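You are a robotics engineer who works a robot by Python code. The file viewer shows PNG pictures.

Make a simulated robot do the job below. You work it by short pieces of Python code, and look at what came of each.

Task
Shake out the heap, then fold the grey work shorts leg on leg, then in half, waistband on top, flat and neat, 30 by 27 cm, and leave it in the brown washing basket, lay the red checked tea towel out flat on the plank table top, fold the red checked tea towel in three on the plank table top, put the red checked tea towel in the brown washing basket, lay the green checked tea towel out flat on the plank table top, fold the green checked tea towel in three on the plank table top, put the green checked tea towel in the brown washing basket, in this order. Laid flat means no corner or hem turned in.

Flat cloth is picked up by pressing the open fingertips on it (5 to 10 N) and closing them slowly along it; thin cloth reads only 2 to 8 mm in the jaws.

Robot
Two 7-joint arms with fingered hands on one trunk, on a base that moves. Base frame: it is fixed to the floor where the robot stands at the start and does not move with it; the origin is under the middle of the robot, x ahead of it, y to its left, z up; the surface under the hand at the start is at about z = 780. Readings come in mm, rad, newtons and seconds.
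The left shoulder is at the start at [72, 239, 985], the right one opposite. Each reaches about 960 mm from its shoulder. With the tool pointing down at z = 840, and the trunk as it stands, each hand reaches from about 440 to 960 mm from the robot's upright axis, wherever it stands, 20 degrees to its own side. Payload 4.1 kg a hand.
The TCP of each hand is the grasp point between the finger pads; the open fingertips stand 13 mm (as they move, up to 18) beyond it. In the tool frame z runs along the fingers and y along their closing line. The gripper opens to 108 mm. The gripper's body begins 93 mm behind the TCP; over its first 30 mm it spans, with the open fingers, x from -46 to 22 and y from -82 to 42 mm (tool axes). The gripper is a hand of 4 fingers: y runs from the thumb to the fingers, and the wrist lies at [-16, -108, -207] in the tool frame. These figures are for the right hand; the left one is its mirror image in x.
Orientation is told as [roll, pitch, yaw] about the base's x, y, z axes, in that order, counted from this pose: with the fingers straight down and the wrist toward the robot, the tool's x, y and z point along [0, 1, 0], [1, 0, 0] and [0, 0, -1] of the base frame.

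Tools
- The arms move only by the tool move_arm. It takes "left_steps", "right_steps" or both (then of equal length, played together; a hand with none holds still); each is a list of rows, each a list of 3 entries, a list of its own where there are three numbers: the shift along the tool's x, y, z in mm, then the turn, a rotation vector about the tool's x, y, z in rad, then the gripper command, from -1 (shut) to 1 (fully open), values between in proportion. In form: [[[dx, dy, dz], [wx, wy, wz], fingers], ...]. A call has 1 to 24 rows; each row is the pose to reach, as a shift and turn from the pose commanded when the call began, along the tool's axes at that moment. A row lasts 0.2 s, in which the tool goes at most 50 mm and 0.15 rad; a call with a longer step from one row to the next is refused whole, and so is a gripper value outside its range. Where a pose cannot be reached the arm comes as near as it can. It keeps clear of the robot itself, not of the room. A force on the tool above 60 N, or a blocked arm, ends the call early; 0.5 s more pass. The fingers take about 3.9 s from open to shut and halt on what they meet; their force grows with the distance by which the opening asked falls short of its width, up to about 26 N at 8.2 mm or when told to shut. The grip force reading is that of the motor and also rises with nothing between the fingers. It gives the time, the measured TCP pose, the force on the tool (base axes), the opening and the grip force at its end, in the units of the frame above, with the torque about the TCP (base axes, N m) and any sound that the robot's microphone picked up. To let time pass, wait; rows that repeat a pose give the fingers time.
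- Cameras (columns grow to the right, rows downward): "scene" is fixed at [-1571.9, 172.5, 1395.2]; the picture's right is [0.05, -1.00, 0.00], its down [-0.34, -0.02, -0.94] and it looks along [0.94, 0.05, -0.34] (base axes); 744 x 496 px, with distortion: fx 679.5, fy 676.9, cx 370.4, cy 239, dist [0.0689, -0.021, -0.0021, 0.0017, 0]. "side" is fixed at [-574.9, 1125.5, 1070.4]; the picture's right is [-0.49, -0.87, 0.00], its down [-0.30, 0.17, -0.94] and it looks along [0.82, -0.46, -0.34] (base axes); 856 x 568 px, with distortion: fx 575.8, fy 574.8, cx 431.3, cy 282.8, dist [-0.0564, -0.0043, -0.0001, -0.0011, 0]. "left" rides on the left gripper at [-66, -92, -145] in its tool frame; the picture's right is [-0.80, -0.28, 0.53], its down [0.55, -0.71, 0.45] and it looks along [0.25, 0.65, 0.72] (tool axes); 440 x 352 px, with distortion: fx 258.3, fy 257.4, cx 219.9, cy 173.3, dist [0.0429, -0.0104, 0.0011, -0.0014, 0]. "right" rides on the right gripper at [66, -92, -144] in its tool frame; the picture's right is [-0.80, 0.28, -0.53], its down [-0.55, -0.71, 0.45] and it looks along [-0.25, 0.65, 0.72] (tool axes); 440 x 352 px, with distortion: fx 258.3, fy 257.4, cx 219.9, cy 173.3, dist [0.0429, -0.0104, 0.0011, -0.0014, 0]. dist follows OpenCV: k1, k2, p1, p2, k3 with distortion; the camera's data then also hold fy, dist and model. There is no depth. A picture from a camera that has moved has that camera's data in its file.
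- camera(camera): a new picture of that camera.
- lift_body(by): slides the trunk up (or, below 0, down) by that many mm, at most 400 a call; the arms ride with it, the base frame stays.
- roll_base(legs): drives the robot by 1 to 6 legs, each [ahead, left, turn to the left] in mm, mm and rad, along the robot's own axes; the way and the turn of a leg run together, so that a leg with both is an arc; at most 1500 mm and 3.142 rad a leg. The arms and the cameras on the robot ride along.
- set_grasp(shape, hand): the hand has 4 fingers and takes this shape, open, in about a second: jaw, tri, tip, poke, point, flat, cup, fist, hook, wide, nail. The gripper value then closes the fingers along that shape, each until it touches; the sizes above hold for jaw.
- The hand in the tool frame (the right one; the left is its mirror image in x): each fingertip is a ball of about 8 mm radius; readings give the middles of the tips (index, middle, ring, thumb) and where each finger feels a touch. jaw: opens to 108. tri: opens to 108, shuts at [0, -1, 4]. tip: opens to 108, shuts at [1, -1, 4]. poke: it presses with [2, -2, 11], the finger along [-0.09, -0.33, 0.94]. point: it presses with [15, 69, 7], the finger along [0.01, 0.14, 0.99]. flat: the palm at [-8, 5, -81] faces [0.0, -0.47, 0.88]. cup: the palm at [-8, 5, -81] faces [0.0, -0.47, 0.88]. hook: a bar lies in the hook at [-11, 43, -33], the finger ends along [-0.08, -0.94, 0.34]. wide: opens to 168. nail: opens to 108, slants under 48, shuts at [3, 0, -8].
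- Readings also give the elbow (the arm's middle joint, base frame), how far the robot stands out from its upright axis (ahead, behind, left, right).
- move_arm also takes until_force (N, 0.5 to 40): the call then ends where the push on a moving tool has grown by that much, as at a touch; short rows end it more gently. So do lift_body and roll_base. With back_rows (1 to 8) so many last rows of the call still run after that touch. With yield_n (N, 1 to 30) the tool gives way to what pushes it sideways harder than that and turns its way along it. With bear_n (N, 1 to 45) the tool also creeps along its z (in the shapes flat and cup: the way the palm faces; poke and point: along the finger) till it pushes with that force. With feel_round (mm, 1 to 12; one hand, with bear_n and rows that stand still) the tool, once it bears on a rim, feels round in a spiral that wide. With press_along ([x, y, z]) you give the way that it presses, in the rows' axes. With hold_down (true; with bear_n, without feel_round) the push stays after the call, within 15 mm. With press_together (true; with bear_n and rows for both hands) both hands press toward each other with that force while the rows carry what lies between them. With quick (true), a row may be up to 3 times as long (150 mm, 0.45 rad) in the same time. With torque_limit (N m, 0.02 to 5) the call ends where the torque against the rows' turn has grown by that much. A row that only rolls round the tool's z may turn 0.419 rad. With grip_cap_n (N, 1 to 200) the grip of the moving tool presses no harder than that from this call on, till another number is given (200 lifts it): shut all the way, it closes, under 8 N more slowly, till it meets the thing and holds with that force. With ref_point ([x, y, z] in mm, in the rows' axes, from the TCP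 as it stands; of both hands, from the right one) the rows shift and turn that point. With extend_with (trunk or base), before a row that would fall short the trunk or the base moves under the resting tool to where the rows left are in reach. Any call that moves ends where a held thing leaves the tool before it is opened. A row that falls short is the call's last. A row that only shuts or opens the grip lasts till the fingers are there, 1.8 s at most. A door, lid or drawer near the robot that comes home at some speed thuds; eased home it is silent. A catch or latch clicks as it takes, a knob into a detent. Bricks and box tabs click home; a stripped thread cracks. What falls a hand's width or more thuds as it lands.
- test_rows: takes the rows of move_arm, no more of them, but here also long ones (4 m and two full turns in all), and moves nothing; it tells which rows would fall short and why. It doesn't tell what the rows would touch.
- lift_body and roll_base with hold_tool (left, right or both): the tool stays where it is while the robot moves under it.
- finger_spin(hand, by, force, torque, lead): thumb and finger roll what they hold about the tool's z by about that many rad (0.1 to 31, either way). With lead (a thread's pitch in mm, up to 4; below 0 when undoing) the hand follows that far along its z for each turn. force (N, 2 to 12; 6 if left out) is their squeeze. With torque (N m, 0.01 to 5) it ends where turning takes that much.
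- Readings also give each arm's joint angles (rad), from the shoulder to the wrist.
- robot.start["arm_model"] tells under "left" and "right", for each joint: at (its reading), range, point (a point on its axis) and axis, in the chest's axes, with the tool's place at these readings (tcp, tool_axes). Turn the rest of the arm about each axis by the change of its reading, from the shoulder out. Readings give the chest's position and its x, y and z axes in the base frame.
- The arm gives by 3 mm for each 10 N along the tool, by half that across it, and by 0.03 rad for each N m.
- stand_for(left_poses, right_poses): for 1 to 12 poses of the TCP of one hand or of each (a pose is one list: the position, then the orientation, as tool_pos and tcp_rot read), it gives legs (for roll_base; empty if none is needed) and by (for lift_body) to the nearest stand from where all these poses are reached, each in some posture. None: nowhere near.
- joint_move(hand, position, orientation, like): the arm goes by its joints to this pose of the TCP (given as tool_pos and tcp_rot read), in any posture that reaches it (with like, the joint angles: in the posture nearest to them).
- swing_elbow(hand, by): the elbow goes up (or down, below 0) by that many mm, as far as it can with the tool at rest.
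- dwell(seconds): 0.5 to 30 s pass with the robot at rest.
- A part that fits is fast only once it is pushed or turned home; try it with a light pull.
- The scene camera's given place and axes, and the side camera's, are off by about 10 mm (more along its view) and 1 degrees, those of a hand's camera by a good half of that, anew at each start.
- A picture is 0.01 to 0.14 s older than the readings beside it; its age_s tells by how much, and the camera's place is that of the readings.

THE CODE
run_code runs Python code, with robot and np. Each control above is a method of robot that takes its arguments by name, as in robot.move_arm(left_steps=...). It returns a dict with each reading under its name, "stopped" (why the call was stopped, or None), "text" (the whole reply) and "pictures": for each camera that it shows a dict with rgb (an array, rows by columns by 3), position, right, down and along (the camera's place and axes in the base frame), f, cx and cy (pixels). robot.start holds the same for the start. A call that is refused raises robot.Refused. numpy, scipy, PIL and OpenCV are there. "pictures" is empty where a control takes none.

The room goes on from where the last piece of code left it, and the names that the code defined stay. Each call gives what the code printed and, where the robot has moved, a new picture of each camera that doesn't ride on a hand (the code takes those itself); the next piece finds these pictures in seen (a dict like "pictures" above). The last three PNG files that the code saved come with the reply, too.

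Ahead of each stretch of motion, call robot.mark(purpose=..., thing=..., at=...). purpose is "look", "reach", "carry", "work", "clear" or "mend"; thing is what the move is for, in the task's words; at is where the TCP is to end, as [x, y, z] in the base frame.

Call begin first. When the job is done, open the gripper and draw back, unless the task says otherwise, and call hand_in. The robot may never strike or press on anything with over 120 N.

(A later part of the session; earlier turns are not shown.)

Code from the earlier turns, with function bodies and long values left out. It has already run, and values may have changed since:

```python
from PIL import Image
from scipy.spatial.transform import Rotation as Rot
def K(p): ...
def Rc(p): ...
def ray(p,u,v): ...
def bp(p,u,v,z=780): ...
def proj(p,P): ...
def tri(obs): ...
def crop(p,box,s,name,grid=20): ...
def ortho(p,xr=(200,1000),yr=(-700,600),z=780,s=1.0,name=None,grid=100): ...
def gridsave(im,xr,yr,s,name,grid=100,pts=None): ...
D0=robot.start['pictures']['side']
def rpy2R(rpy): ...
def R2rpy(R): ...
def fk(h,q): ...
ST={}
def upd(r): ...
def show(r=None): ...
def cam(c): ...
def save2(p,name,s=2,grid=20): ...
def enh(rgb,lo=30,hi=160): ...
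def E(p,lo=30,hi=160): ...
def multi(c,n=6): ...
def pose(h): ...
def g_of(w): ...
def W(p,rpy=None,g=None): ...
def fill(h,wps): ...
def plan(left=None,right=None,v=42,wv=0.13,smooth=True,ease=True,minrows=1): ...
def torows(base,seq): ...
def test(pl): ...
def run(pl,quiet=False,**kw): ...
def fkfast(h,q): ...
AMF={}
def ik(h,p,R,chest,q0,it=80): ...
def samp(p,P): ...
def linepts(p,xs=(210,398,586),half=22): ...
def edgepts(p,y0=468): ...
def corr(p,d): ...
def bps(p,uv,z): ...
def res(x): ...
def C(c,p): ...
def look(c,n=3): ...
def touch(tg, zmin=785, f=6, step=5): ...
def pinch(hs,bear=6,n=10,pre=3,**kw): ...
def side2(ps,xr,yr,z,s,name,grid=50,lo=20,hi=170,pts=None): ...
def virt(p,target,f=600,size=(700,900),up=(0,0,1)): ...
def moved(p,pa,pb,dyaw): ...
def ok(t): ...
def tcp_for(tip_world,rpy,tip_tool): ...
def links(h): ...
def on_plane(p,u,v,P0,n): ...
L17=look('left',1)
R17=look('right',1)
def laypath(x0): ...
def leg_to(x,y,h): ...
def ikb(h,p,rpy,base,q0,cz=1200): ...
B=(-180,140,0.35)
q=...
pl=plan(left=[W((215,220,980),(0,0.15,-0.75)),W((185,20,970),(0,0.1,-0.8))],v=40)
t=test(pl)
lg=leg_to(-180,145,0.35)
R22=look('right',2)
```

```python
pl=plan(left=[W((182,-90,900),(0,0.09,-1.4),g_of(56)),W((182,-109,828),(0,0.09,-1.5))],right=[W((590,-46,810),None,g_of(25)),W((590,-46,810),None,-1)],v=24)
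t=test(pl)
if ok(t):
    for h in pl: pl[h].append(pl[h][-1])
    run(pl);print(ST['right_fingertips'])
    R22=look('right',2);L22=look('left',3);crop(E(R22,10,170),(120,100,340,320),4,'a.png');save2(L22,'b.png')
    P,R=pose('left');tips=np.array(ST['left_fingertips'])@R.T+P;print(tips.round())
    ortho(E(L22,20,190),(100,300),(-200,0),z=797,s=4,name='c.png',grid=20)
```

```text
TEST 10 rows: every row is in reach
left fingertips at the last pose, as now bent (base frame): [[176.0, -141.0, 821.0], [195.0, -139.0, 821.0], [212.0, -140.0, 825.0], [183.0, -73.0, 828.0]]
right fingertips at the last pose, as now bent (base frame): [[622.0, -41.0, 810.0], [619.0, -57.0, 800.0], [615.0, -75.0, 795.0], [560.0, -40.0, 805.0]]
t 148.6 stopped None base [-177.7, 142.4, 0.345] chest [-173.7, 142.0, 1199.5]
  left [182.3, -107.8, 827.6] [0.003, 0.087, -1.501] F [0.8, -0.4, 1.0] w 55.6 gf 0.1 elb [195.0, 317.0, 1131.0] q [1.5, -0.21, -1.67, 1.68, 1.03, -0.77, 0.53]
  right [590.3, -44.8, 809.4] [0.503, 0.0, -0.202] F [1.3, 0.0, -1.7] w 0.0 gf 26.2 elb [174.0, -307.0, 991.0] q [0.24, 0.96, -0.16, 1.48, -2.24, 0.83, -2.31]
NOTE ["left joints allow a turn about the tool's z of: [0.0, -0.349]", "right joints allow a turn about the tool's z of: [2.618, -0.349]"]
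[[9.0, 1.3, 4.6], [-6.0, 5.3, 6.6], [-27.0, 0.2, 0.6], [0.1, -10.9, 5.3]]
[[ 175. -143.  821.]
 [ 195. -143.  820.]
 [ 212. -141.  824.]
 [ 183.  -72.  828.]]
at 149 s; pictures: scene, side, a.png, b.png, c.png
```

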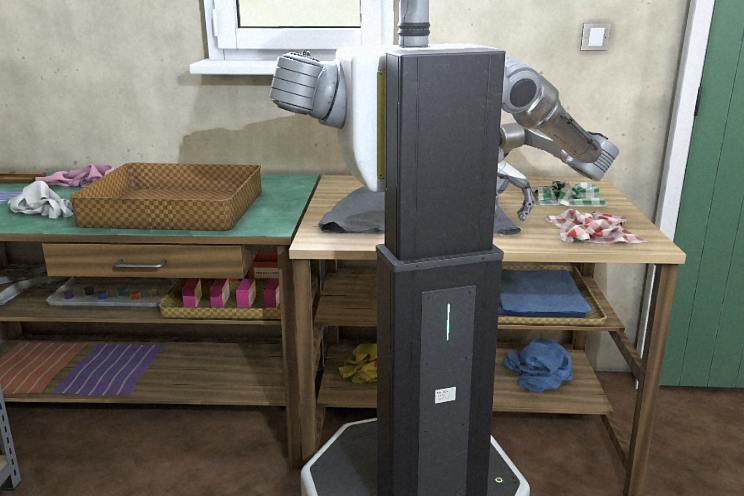

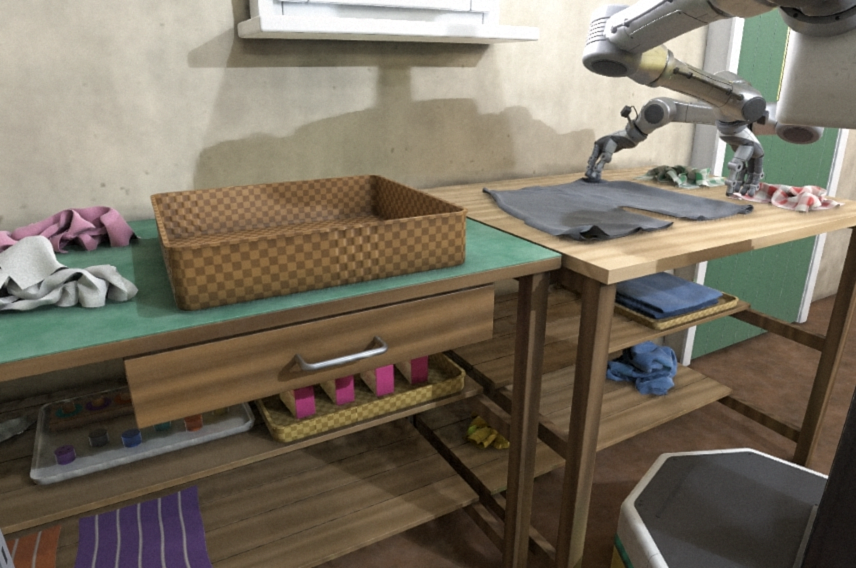

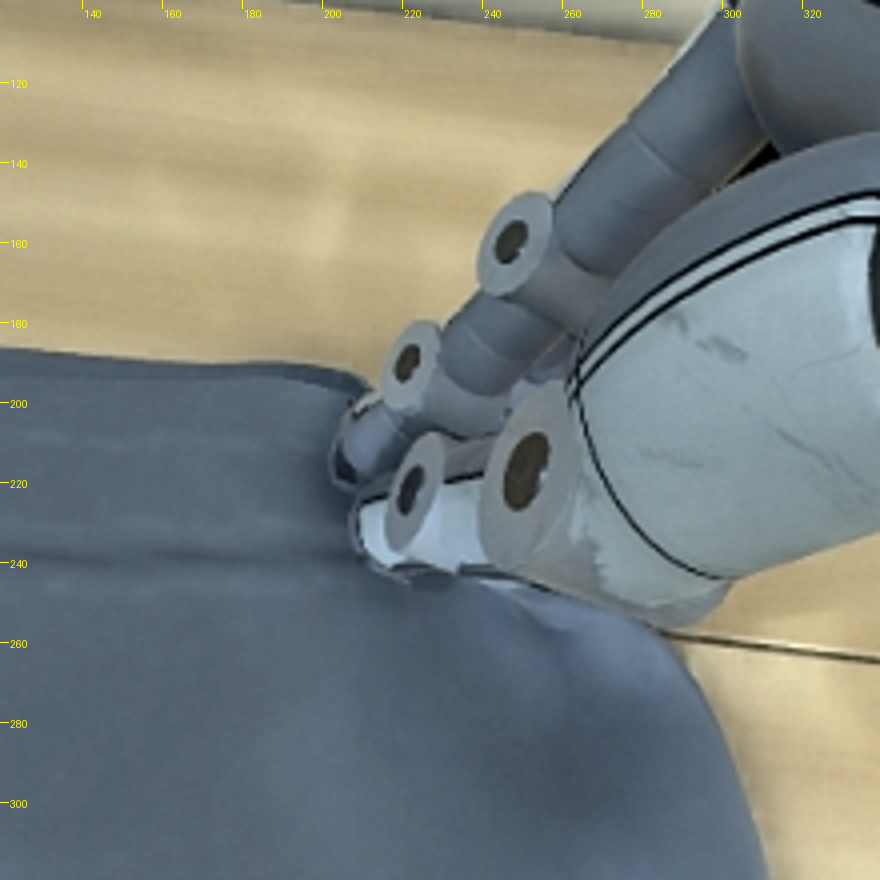

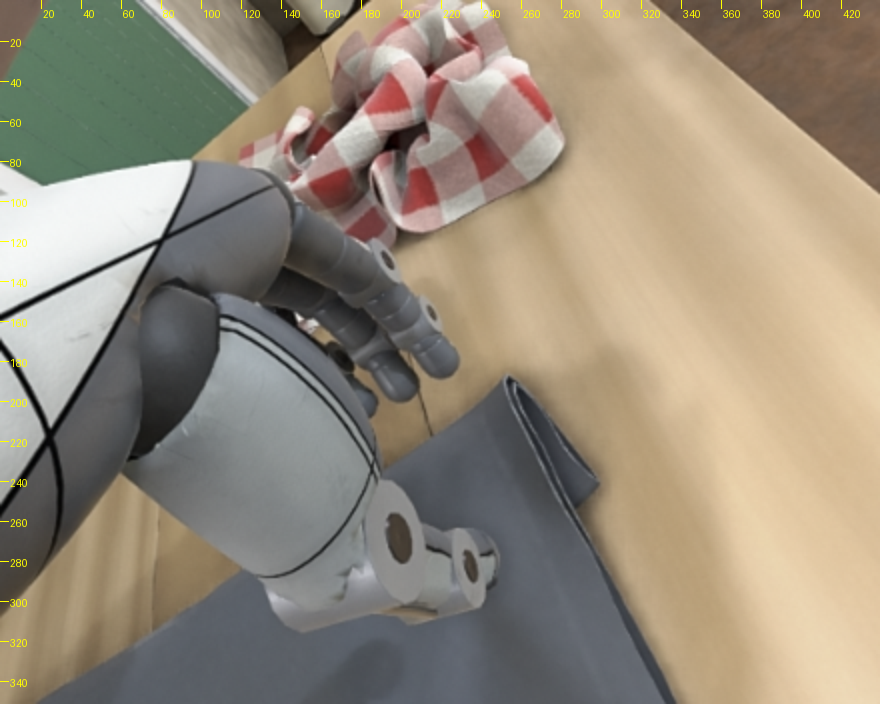

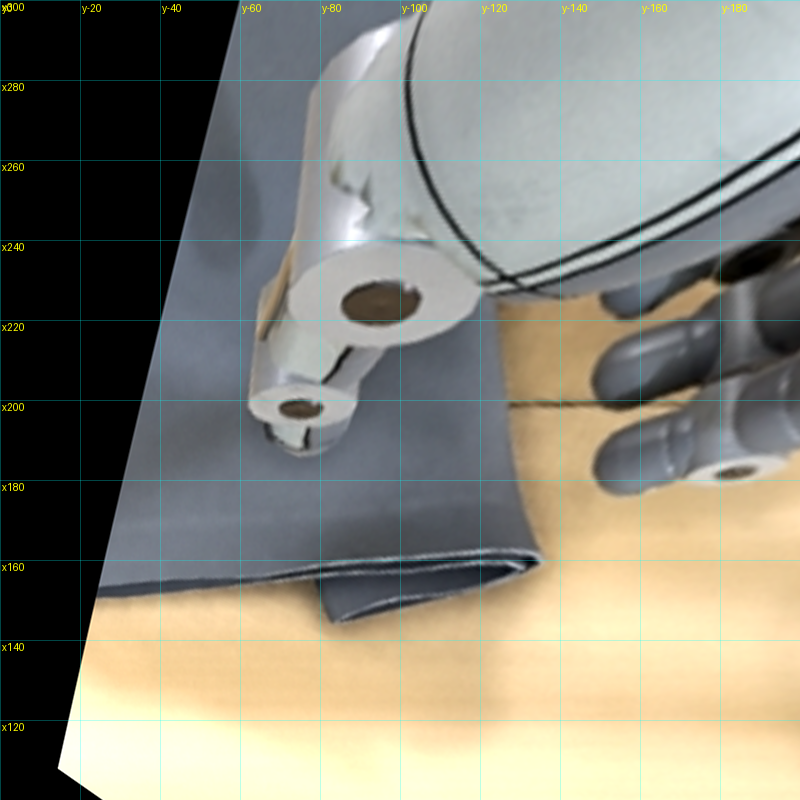

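```python
robot.mark(purpose='reach',thing='grey work shorts',at=[182,-104,797])
r=touch({'left':(183,-104)},zmin=788)
r=pinch(['left'],bear=6,n=10,pre=2)
L23=look('left',3);D23=look('side',3);crop(E(L23,10,190),(140,120,360,340),4,'a.png');crop(E(D23,10,200),(690,150,790,230),8,'b.png')
```

```text
t 150.8 stopped stopped in row 8 (left hand): the force on the tool changed by as much as was asked; the commanded pose now lies on the row's line, as far along as the tool got base [-177.7, 142.4, 0.345] chest [-173.8, 142.1, 1199.2]
  left [183.3, -104.4, 796.5] [0.0, 0.086, -1.501] F [0.6, -2.1, 2.6] w 54.7 gf 0.1 elb [190.0, 318.0, 1109.0] q [1.44, -0.22, -1.72, 1.63, 0.99, -0.74, 0.52]
  right [590.3, -44.8, 809.4] [0.503, 0.0, -0.202] F [2.2, 1.7, -1.7] w 0.0 gf 26.1 elb [174.0, -307.0, 991.0] q [0.24, 0.96, -0.16, 1.48, -2.24, 0.83, -2.31]
NOTE ["left joints allow a turn about the tool's z of: [0.0, -0.524]", "stopped in row 8 (left hand): the force on the tool changed by as much as was asked; the commanded pose now lies on the row's line, as far along as the tool got"]
t 156.1 stopped None base [-177.7, 142.4, 0.345] chest [-173.9, 142.2, 1199.3]
  left [183.5, -103.8, 794.6] [0.002, 0.087, -1.501] F [2.0, -1.8, 6.8] w 8.3 gf 26.3 elb [189.0, 318.0, 1108.0] q [1.44, -0.22, -1.72, 1.63, 0.99, -0.74, 0.51]
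  right [590.2, -44.8, 809.5] [0.503, 0.0, -0.202] F [1.9, 1.5, -1.3] w 0.0 gf 25.7 elb [174.0, -307.0, 991.0] q [0.24, 0.96, -0.16, 1.48, -2.24, 0.83, -2.31]
['left_fingertips: [[-6.9, 11.7, 4.1], [9.9, 11.1, 2.9], [26.8, 9.0, 0.5], [-2.3, -4.4, -0.8]]', 'right_fingertips: [[9.1, 2.0, 3.7], [-6.9, 4.5, 6.7], [-27.0, 0.2, 0.6], [0.1, -10.9, 5.3]]', "left joints allow a turn about the tool's z of: [0.0, -0.524]"]
at 156 s; pictures: scene, side, a.png, b.png
```

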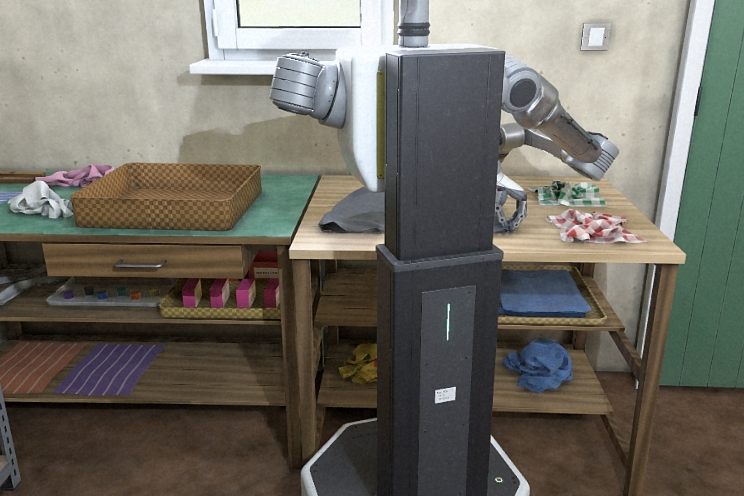

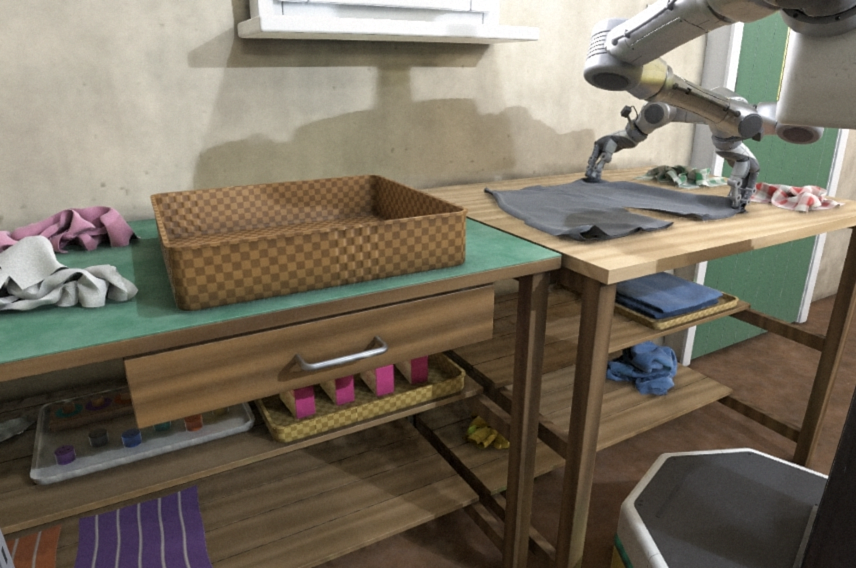

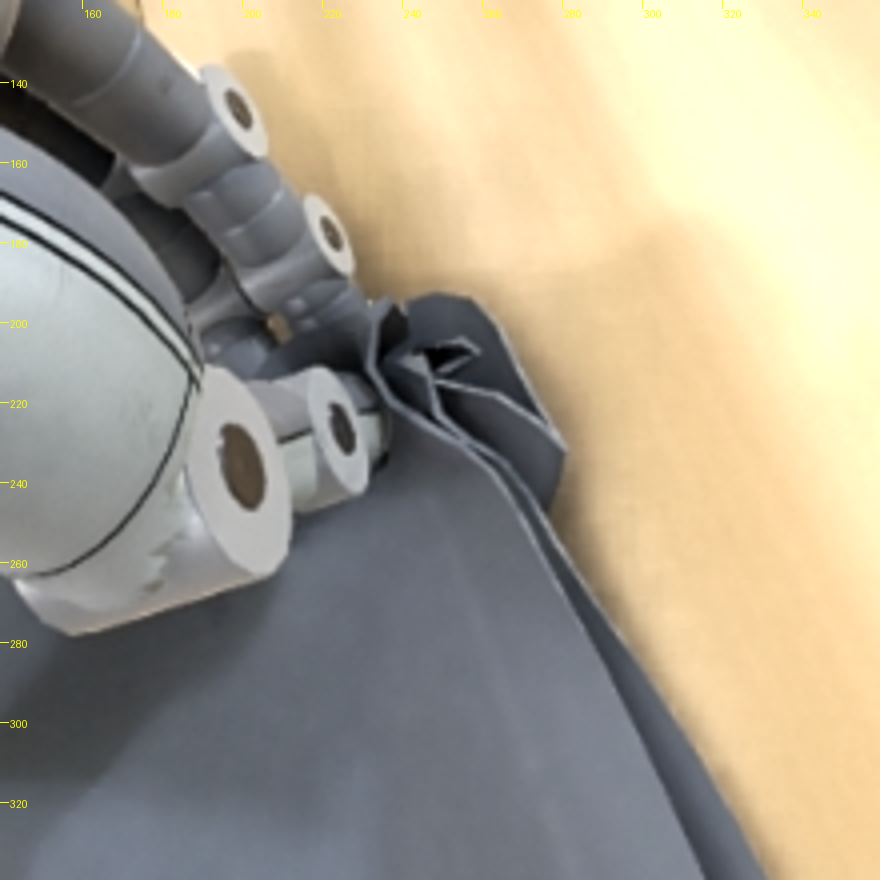

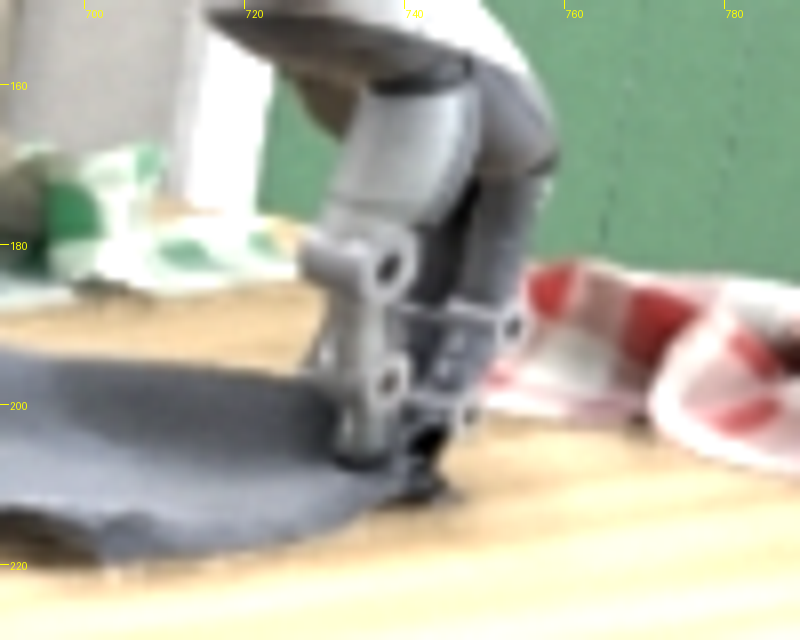

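```python
robot.mark(purpose='mend',thing='grey work shorts',at=[595,-30,797])
pl=plan(right=[W((590,-45,850),(0.35,0,-0.4),g_of(30)),W((595,-28,850),(0.1,-0.03,-0.9),g_of(56)),W((595,-28,835),(0,-0.03,-1.2),g_of(56))],v=24,wv=0.12)
t=test(pl)
if ok(t):
    run(pl)
    R24=look('right',3);save2(R24,'a.png')
    P,R=pose('right');tips=np.array(ST['right_fingertips'])@R.T+P;print(tips.round())
    gridsave(ortho(E(R24,20,190),(480,680),(-130,70),z=790,s=4),(480,680),(-130,70),4,'b.png',20,tips)
```

```text
TEST 11 rows: every row is in reach
right fingertips at the last pose, as now bent (base frame): [[604.0, -27.0, 831.0], [590.0, -36.0, 828.0], [570.0, -39.0, 835.0], [591.0, -18.0, 830.0]]
t 159.6 stopped None base [-177.7, 142.4, 0.345] chest [-173.3, 143.2, 1199.7]
  left [183.4, -103.9, 795.0] [0.0, 0.087, -1.503] F [2.2, -1.0, 7.0] w 5.6 gf 25.9 elb [189.0, 317.0, 1108.0] q [1.44, -0.22, -1.72, 1.63, 0.99, -0.74, 0.51]
  right [595.5, -28.7, 834.5] [0.002, -0.035, -1.203] F [-0.6, -1.4, -0.2] w 54.3 gf 0.0 elb [317.0, -180.0, 1070.0] q [0.86, 0.85, -0.71, 1.3, -2.64, 1.89, -1.27]
NOTE ["right joints allow a turn about the tool's z of: [1.222, -1.745]"]
[[617. -59. 832.]
 [599. -65. 832.]
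 [582. -72. 836.]
 [580.   4. 830.]]
at 160 s; pictures: scene, side, a.png, b.png
```

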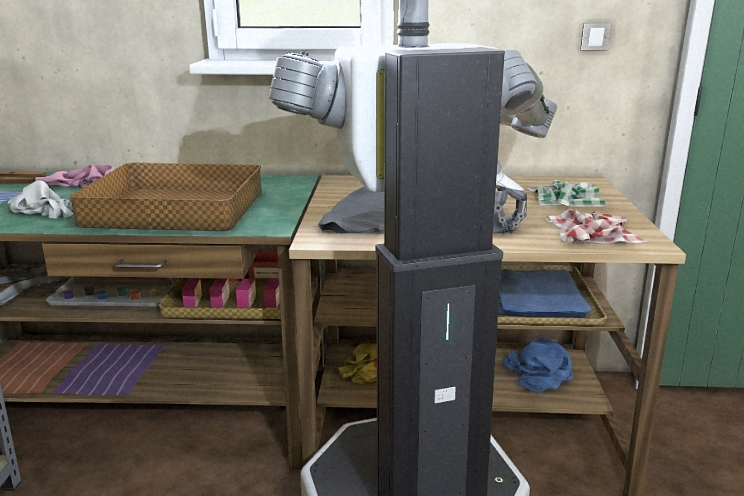

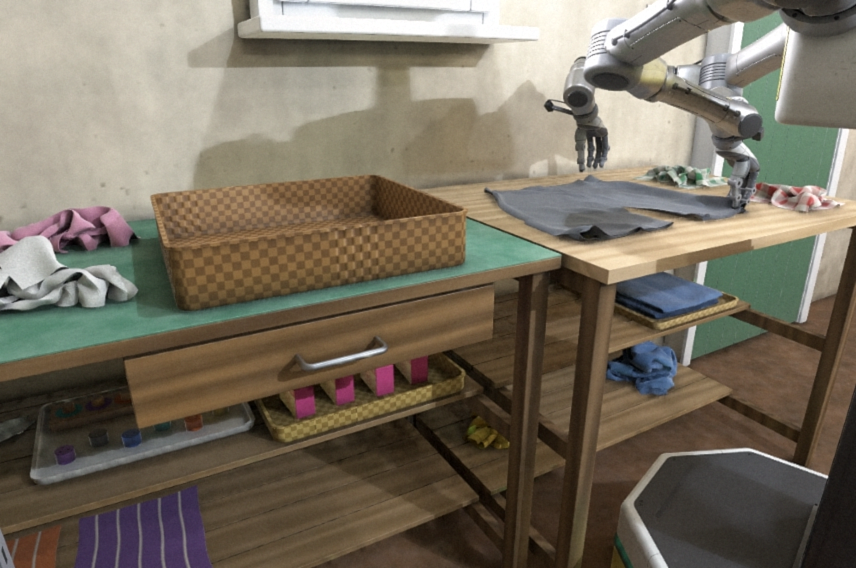

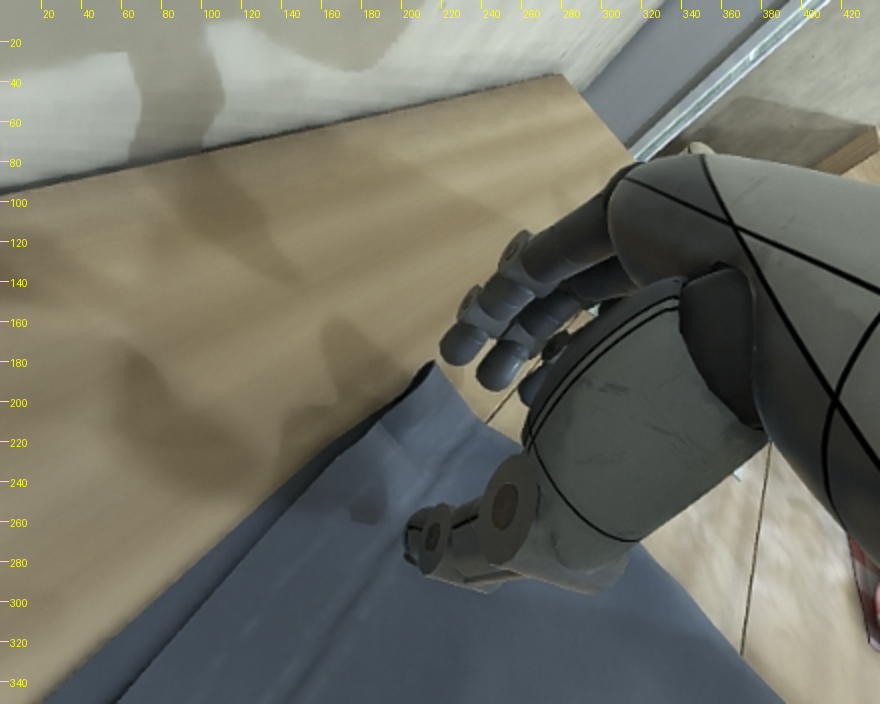

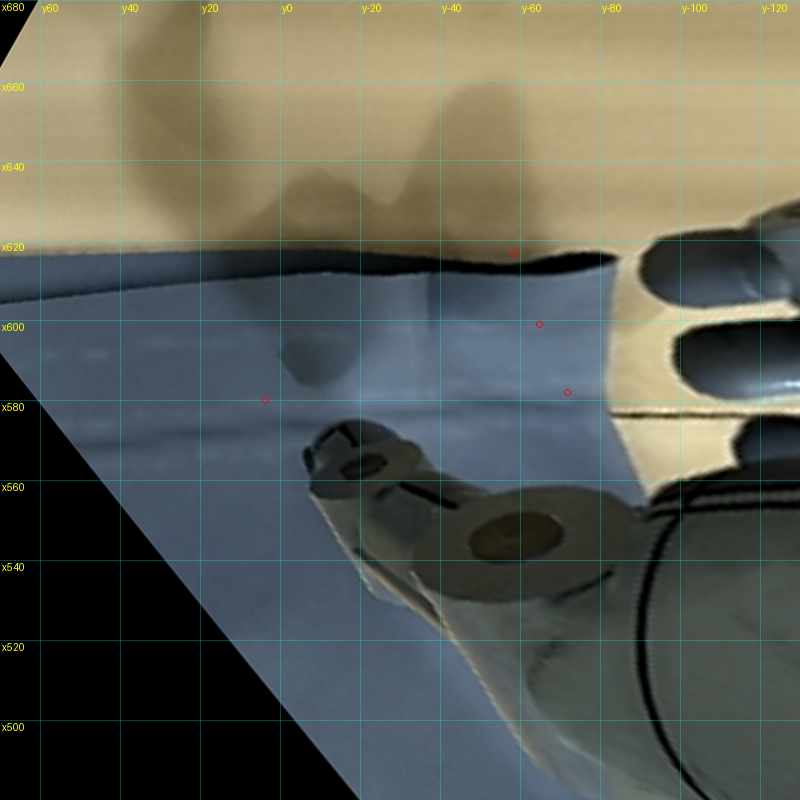

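```python
run(plan(right=[W((586,-33,815),(0,-0.03,-1.35))],v=15),quiet=True)
r=touch({'right':None},zmin=788)
r=pinch(['right'],bear=7,n=10,pre=2)
R24=look('right',3);crop(E(R24,10,170),(120,120,340,340),4,'a.png')
```

```text
NOTE ["right joints allow a turn about the tool's z of: [1.222, -1.745]"]
t 162.3 stopped stopped in row 6 (right hand): the force on the tool changed by as much as was asked; the commanded pose now lies on the row's line, as far along as the tool got base [-177.7, 142.4, 0.345] chest [-173.5, 143.1, 1199.6]
  left [183.3, -103.6, 796.2] [0.0, 0.089, -1.501] F [0.7, -2.9, 3.3] w 5.5 gf 25.9 elb [189.0, 317.0, 1109.0] q [1.44, -0.22, -1.72, 1.63, 0.99, -0.74, 0.51]
  right [586.4, -33.3, 795.6] [-0.002, -0.023, -1.349] F [0.1, -0.1, 3.9] w 54.9 gf 0.1 elb [330.0, -168.0, 1093.0] q [0.96, 0.87, -1.0, 1.17, -2.41, 1.78, -1.04]
NOTE ["right joints allow a turn about the tool's z of: [1.047, -1.745]", "stopped in row 6 (right hand): the force on the tool changed by as much as was asked; the commanded pose now lies on the row's line, as far along as the tool got"]
t 167.2 stopped None base [-177.7, 142.4, 0.345] chest [-174.2, 143.2, 1199.7]
  left [183.2, -103.6, 796.2] [0.002, 0.089, -1.501] F [0.9, -3.0, 3.5] w 5.5 gf 25.7 elb [189.0, 317.0, 1109.0] q [1.44, -0.22, -1.72, 1.63, 1.0, -0.74, 0.51]
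  right [586.0, -33.4, 794.6] [0.0, -0.028, -1.349] F [0.6, 0.6, 8.4] w 9.8 gf 25.8 elb [330.0, -167.0, 1093.0] q [0.96, 0.87, -1.0, 1.17, -2.42, 1.78, -1.03]
['left_fingertips: [[-6.9, 11.7, 4.1], [10.2, 9.8, 4.5], [26.1, 6.1, -0.5], [-2.1, -4.8, 1.4]]', 'right_fingertips: [[8.0, 11.7, 4.5], [-9.8, 13.1, 3.0], [-27.9, 10.2, 0.9], [1.8, -5.8, -0.6]]', "right joints allow a turn about the tool's z of: [1.047, -1.745]"]
at 167 s; pictures: scene, side, a.png
```

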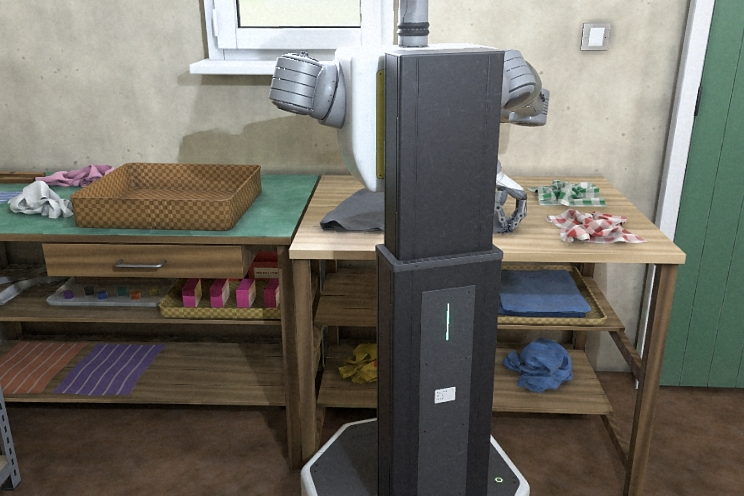

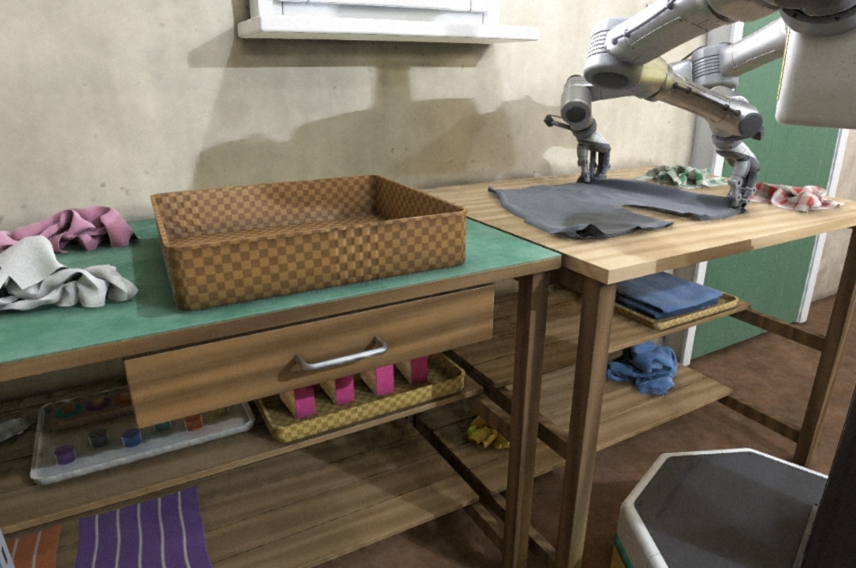

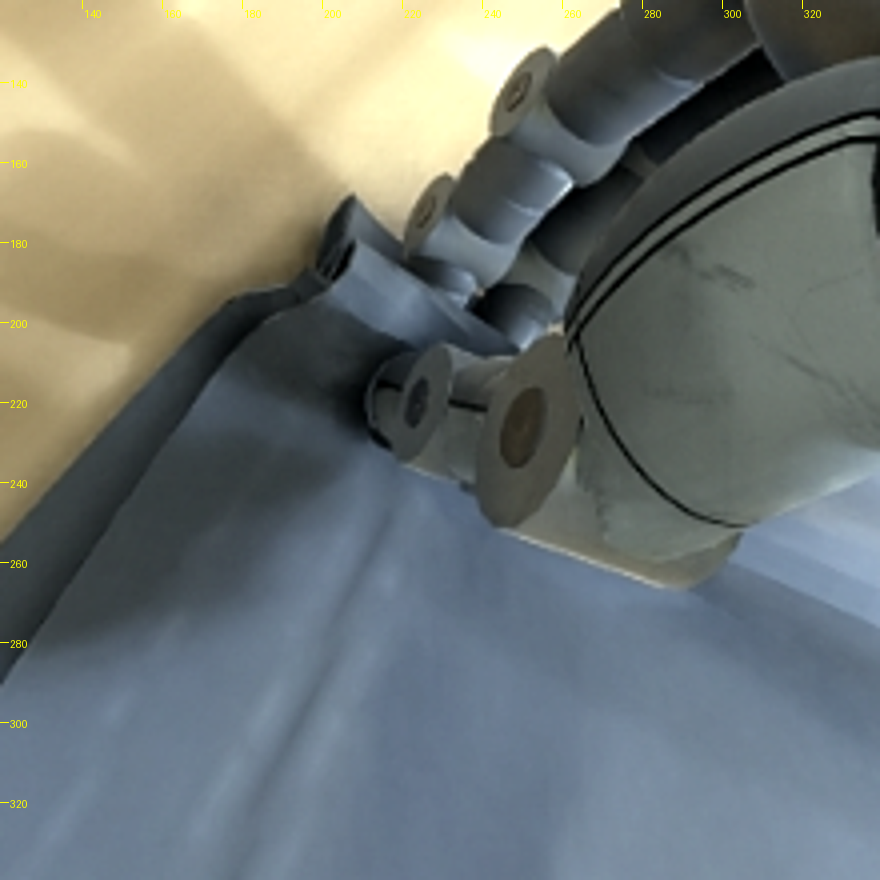

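```python
robot.mark(purpose='work',thing='grey work shorts',at=[586,225,820])
pL,RL=pose('left');pR,RR=pose('right')
wl=[];wr=[]
angs=np.radians([8,20,40,65,90,115,138,156])
for a in angs:
    s=(1-np.cos(a))/2
    wl.append(W((186,pL[1]+(335-pL[1])*s,797+185*np.sin(a)),(0,0.09-0.35*s,-1.5)))
    wr.append(W((583,pR[1]+(232-pR[1])*s,797+108*np.sin(a)),(0,-0.03,-1.35+0.1*s)))
pl=plan(left=wl,right=wr,v=22)
t=test(pl)
if ok(t):
    r=run(pl)
    L25=look('left',2);R25=look('right',2);D25=look('side',3)
    Image.fromarray(np.hstack([L25['rgb'],R25['rgb']])).resize((1540,616),Image.BICUBIC).save('a.png');crop(E(D25,10,200),(460,100,780,280),4,'b.png')
```

```text
TEST 27 rows: every row is in reach
left fingertips at the last pose, as now bent (base frame): [[180.0, 303.0, 869.0], [197.0, 306.0, 869.0], [214.0, 311.0, 872.0], [184.0, 319.0, 868.0]]
right fingertips at the last pose, as now bent (base frame): [[593.0, 212.0, 835.0], [578.0, 207.0, 836.0], [560.0, 204.0, 838.0], [583.0, 227.0, 838.0]]
t 172.5 stopped stopped in row 3 (right hand): the arm was blocked (hand on something outside); the commanded pose is now the measured one base [-177.8, 142.4, 0.343] chest [-173.1, 137.0, 1201.8]
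  left [186.9, 103.2, 976.8] [-0.002, -0.075, -1.499] F [1.2, -0.8, -0.5] w 5.2 gf 26.1 elb [170.0, 574.0, 1225.0] q [1.53, 0.52, -1.51, 2.35, 1.11, -0.7, 0.46]
  right [584.1, 73.5, 893.1] [-0.009, -0.035, -1.326] F [-0.5, -0.3, -0.5] w 5.9 gf 26.1 elb [367.0, -83.0, 1189.0] q [1.34, 0.77, -1.36, 1.11, -2.08, 1.84, -0.91]
NOTE ["left joints allow a turn about the tool's z of: [2.618, -2.269]", "right joints allow a turn about the tool's z of: [1.047, -1.92]", 'the right wrist leant on something, up to 62 N', 'hardest press of base, trunk or arm so far: 62 N', 'stops so far: 1', 'stopped in row 3 (right hand): the arm was blocked (hand on something outside); the commanded pose is now the measured one']
at 173 s; hardest press of base, trunk or arm so far: 62 N; pictures: scene, side, a.png, b.png
```

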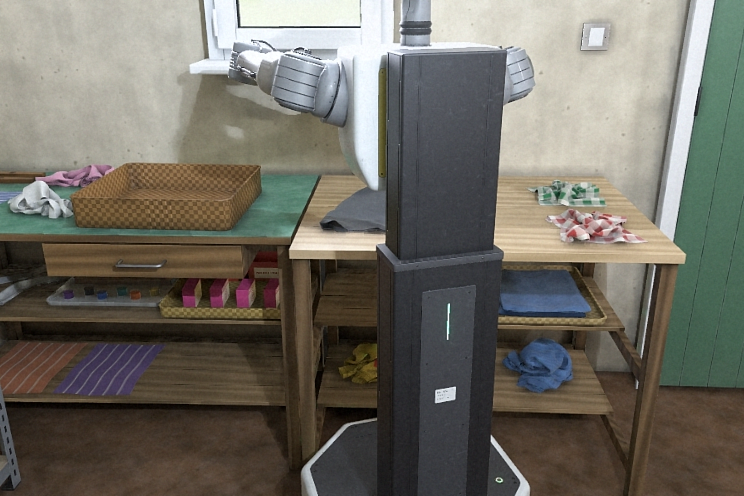

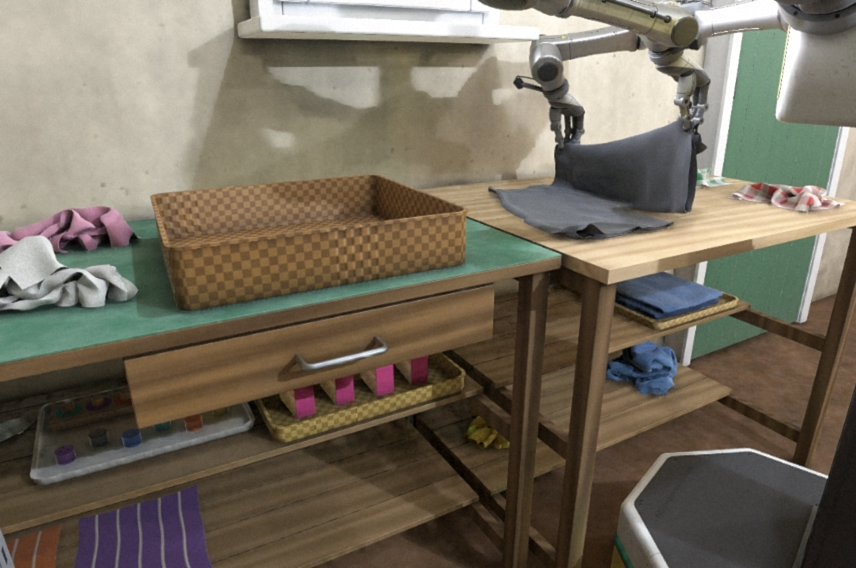

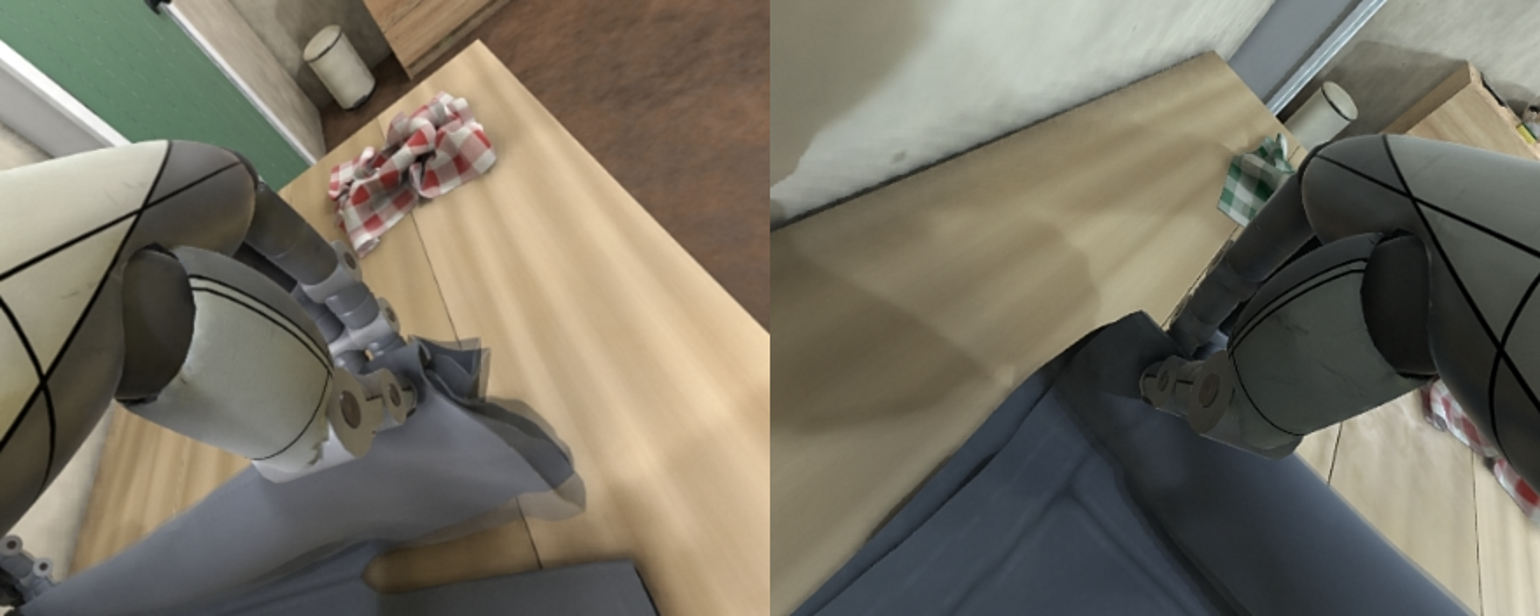

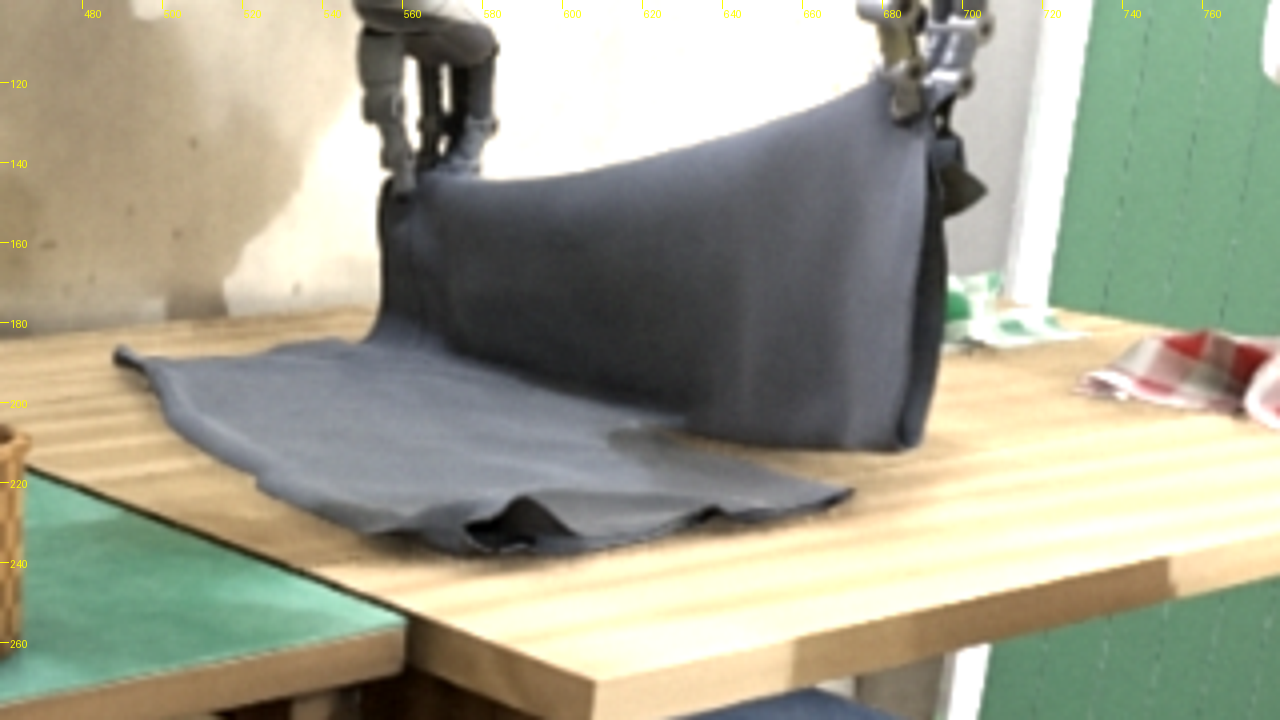

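```python
print('front top',tri([(R17,167,150),(L17,268.6,124)]));print('front bottom',tri([(R17,164.6,167.4),(L17,278,139)]));print('back top',tri([(R17,198,120.6),(L17,244.6,91.4)]))
print('with side',tri([(R17,164.6,167.4),(L17,278,139),(D0,537,39)]),tri([(R17,167,150),(L17,268.6,124),(D0,537,27)]))
def links(h):
    c=np.array(ST['chest position']);A=np.array(ST['chest axes']).T
    return (fkfast(h,np.array(ST[h+'_joint angles']))[2]@A.T+c).round()
def axes(h):
    A=np.array(ST['chest axes']).T;return (fkfast(h,np.array(ST[h+'_joint angles']))[3]@A.T).round(2)
print(links('right'),axes('right'))
crop(D25,(480,0,660,150),6,'a.png')
```

```text
front top (array([ 597.87732458,  188.98640669, 1179.34194038]), [2.7182647531813937, 2.7182647531815753])
front bottom (array([ 572.55253934,  187.42352957, 1154.07862223]), [0.09477373558919874, 0.09477373558928061])
back top (array([ 776.33799393,  188.45510811, 1173.8565111 ]), [0.7147882469587703, 0.7147882469586914])
with side (array([ 574.26962953,  188.44448318, 1153.71951934]), [0.8213656320173242, 1.3435697317676116, 1.9201800073221105]) (array([ 588.83564857,  185.32304777, 1183.71311481]), [4.2013458649035185, 4.924418177661631, 4.035160284556775])
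[[-5.400e+01  1.000e+00  1.201e+03]
 [-1.100e+01 -5.600e+01  1.216e+03]
 [ 1.020e+02 -7.700e+01  1.208e+03]
 [ 3.700e+02 -9.300e+01  1.185e+03]
 [ 4.570e+02 -2.800e+01  1.168e+03]
 [ 5.400e+02  1.790e+02  1.098e+03]
 [ 5.480e+02  1.460e+02  1.056e+03]] [[ 0.32 -0.9   0.29]
 [-0.12 -0.34 -0.93]
 [ 0.98 -0.18 -0.07]
 [ 0.09  0.14  0.99]
 [ 0.59  0.79 -0.17]
 [-0.75  0.45 -0.49]
 [ 0.15 -0.61 -0.78]]
at 173 s; hardest press of base, trunk or arm so far: 62 N; pictures: a.png
```

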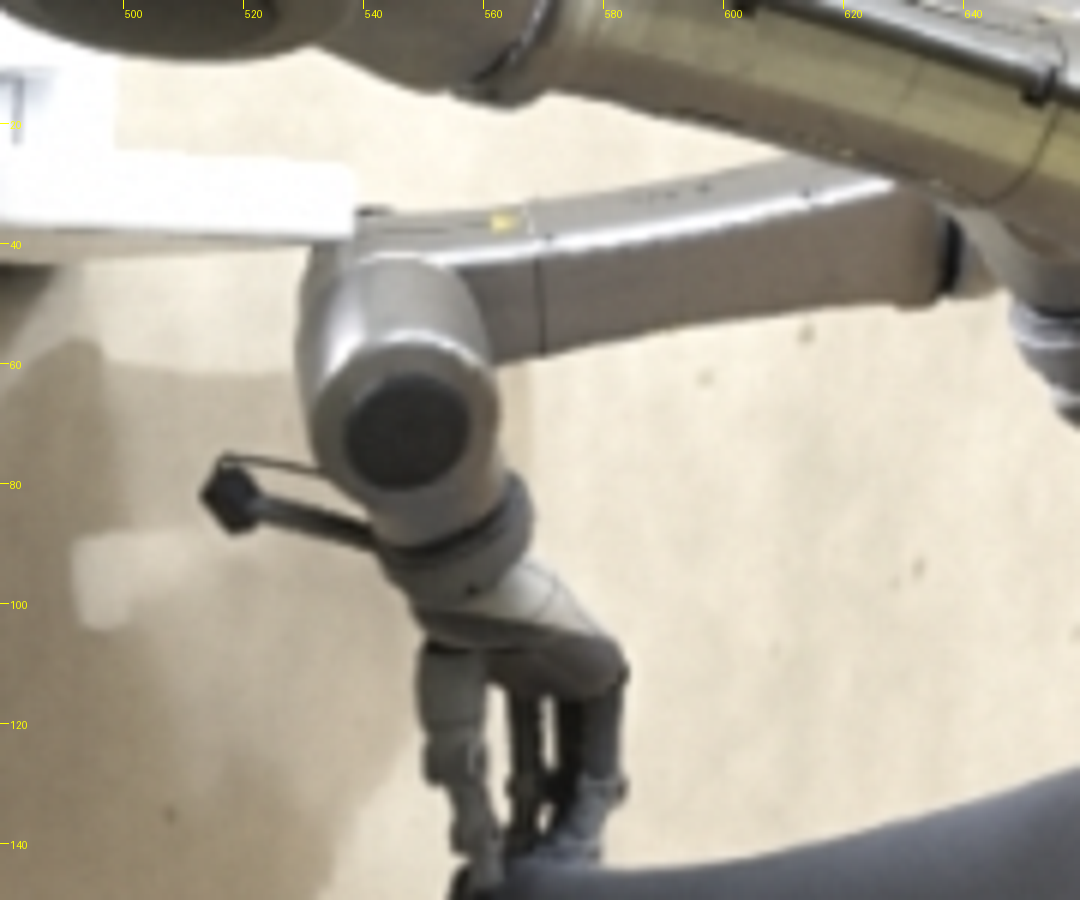

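```python
BOX={'sill':((572,186,1151),(800,900,1187)),'window':((715,200,1187),(800,900,2200)),'wall':((772,-2000,0),(900,2000,2500)),'table':((20,-530,740),(780,467,783)),'bench':((115,475,740),(780,2000,783)),
     'bk_near':((165,628,780),(195,1082,875)),'bk_far':((530,628,780),(552,1082,875)),'bk_right':((165,625,780),(552,648,875)),'bk_left':((165,1062,780),(552,1082,875))}
def spheres(h,pts,axs,P,R):
    S=[]
    def cap(a,b,r,nm,n=5):
        for t in np.linspace(0,1,n): S.append((a+(b-a)*t,r,nm))
    cap(pts[1],pts[3],62,'upper');cap(pts[3]-axs[3]*45,pts[3]+axs[3]*45,62,'elbow',3)
    fe=pts[4]+axs[4]*np.dot(pts[5]-pts[4],axs[4]);e=pts[5]-fe;e/=np.linalg.norm(e)
    cap(pts[3],pts[4],50,'fore',3);cap(pts[4],fe-e*15,42,'fore');cap(fe-e*10,pts[5]+e*15,46,'wrist',4);cap(pts[5],pts[6],42,'wrist',2)
    m=1 if h=='right' else -1
    cap(pts[6],P+R@np.array([-12*m,-20,-105.]),42,'palm',3);S.append((P+R@np.array([66*m,-92,-150.]),22,'camera'))
    return S
def clear(S):
    out={}
    for c,r,nm in S:
        for b,(lo,hi) in BOX.items():
            d=np.linalg.norm(np.maximum(0,np.maximum(np.array(lo)-c,c-np.array(hi))))-r
            if d<out.get(b,(1e9,))[0]: out[b]=(round(d),nm)
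    return out
def now(h):
    P,R=pose(h);return {k:v for k,v in clear(spheres(h,links(h),axes(h),P,R)).items() if v[0]<60}
def ikn(h,p,R,q0,c,A,it=12):
    lo,hi=AMF[h]['rng'].T;q=np.array(q0,float);pc=A.T@(p-c);Rc_=A.T@R
    for k in range(it):
        pp,RR,pts,axs=fkfast(h,q);e=np.r_[pc-pp,300*Rot.from_matrix(Rc_@RR.T).as_rotvec()]
        J=np.vstack([np.cross(axs,pp-pts).T,300*axs.T]);q=np.clip(q+J.T@np.linalg.solve(J@J.T+100*np.eye(6),e),lo,hi)
    return q
def room(pl,lim=45):
    c=np.array(ST['chest position']);A=np.array(ST['chest axes']).T;worst=1e9
    for h,s in pl.items():
        q=np.array(ST[h+'_joint angles']);best={}
        for i,(p,R,g) in enumerate(s):
            q=ikn(h,p,R,q,c,A);_,_,pts,axs=fkfast(h,q)
            for k,v in clear(spheres(h,pts@A.T+c,axs@A.T,p,R)).items():
                if v[0]<best.get(k,(1e9,))[0]: best[k]=(*v,i)
        print('ROOM',h,{k:v for k,v in best.items() if v[0]<lim},'end q',q.round(2));worst=min(worst,min(v[0] for v in best.values()))
    return worst
print('now',now('right'))
robot.mark(purpose='mend',thing='grey work shorts',at=[580,90,850])
pl=plan(right=[W((580,85,850),(0,-0.12,-1.0))],left=[W((186,150,965),(0,-0.12,-1.5))],v=16,wv=0.08)
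room(pl);t=test(pl)
if ok(t): run(pl);print(now('right'),links('right'))
```

```text
now {'sill': (-5, 'wrist')}
ROOM left {} end q [ 1.47  0.67 -1.55  2.4   1.12 -0.61  0.34]
ROOM right {'sill': (-5, 'wrist', 0)} end q [ 1.31  0.76 -1.46  1.24 -2.23  1.7  -1.01]
TEST 6 rows: every row is in reach
left fingertips at the last pose, as now bent (base frame): [[180.0, 134.0, 963.0], [195.0, 137.0, 963.0], [213.0, 143.0, 966.0], [183.0, 149.0, 964.0]]
right fingertips at the last pose, as now bent (base frame): [[587.0, 81.0, 851.0], [575.0, 78.0, 851.0], [560.0, 72.0, 853.0], [579.0, 96.0, 852.0]]
t 176.2 stopped None base [-180.0, 145.6, 0.344] chest [-172.9, 144.6, 1201.8]
  left [185.9, 147.0, 965.8] [0.0, -0.117, -1.501] F [1.2, 0.0, 0.4] w 5.1 gf 26.3 elb [144.0, 615.0, 1215.0] q [1.47, 0.64, -1.54, 2.4, 1.1, -0.64, 0.37]
  right [578.6, 91.3, 853.2] [0.003, -0.119, -0.991] F [-0.6, -1.1, 0.1] w 5.9 gf 25.7 elb [365.0, -90.0, 1179.0] q [1.32, 0.78, -1.46, 1.28, -2.22, 1.7, -1.0]
NOTE ["left joints allow a turn about the tool's z of: [0.175, -0.698]", "right joints allow a turn about the tool's z of: [1.396, -1.745]", 'the right wrist leant on something, up to 37 N', 'hardest press of base, trunk or arm so far: 62 N', 'stops so far: 1']
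{'sill': (19, 'wrist')} [[ -54.    9. 1202.]
 [ -11.  -49. 1217.]
 [ 101.  -71. 1208.]
 [ 369.  -91. 1178.]
 [ 443.  -15. 1148.]
 [ 490.  191. 1048.]
 [ 511.  159. 1008.]]
at 176 s; hardest press of base, trunk or arm so far: 62 N; pictures: scene, side
```

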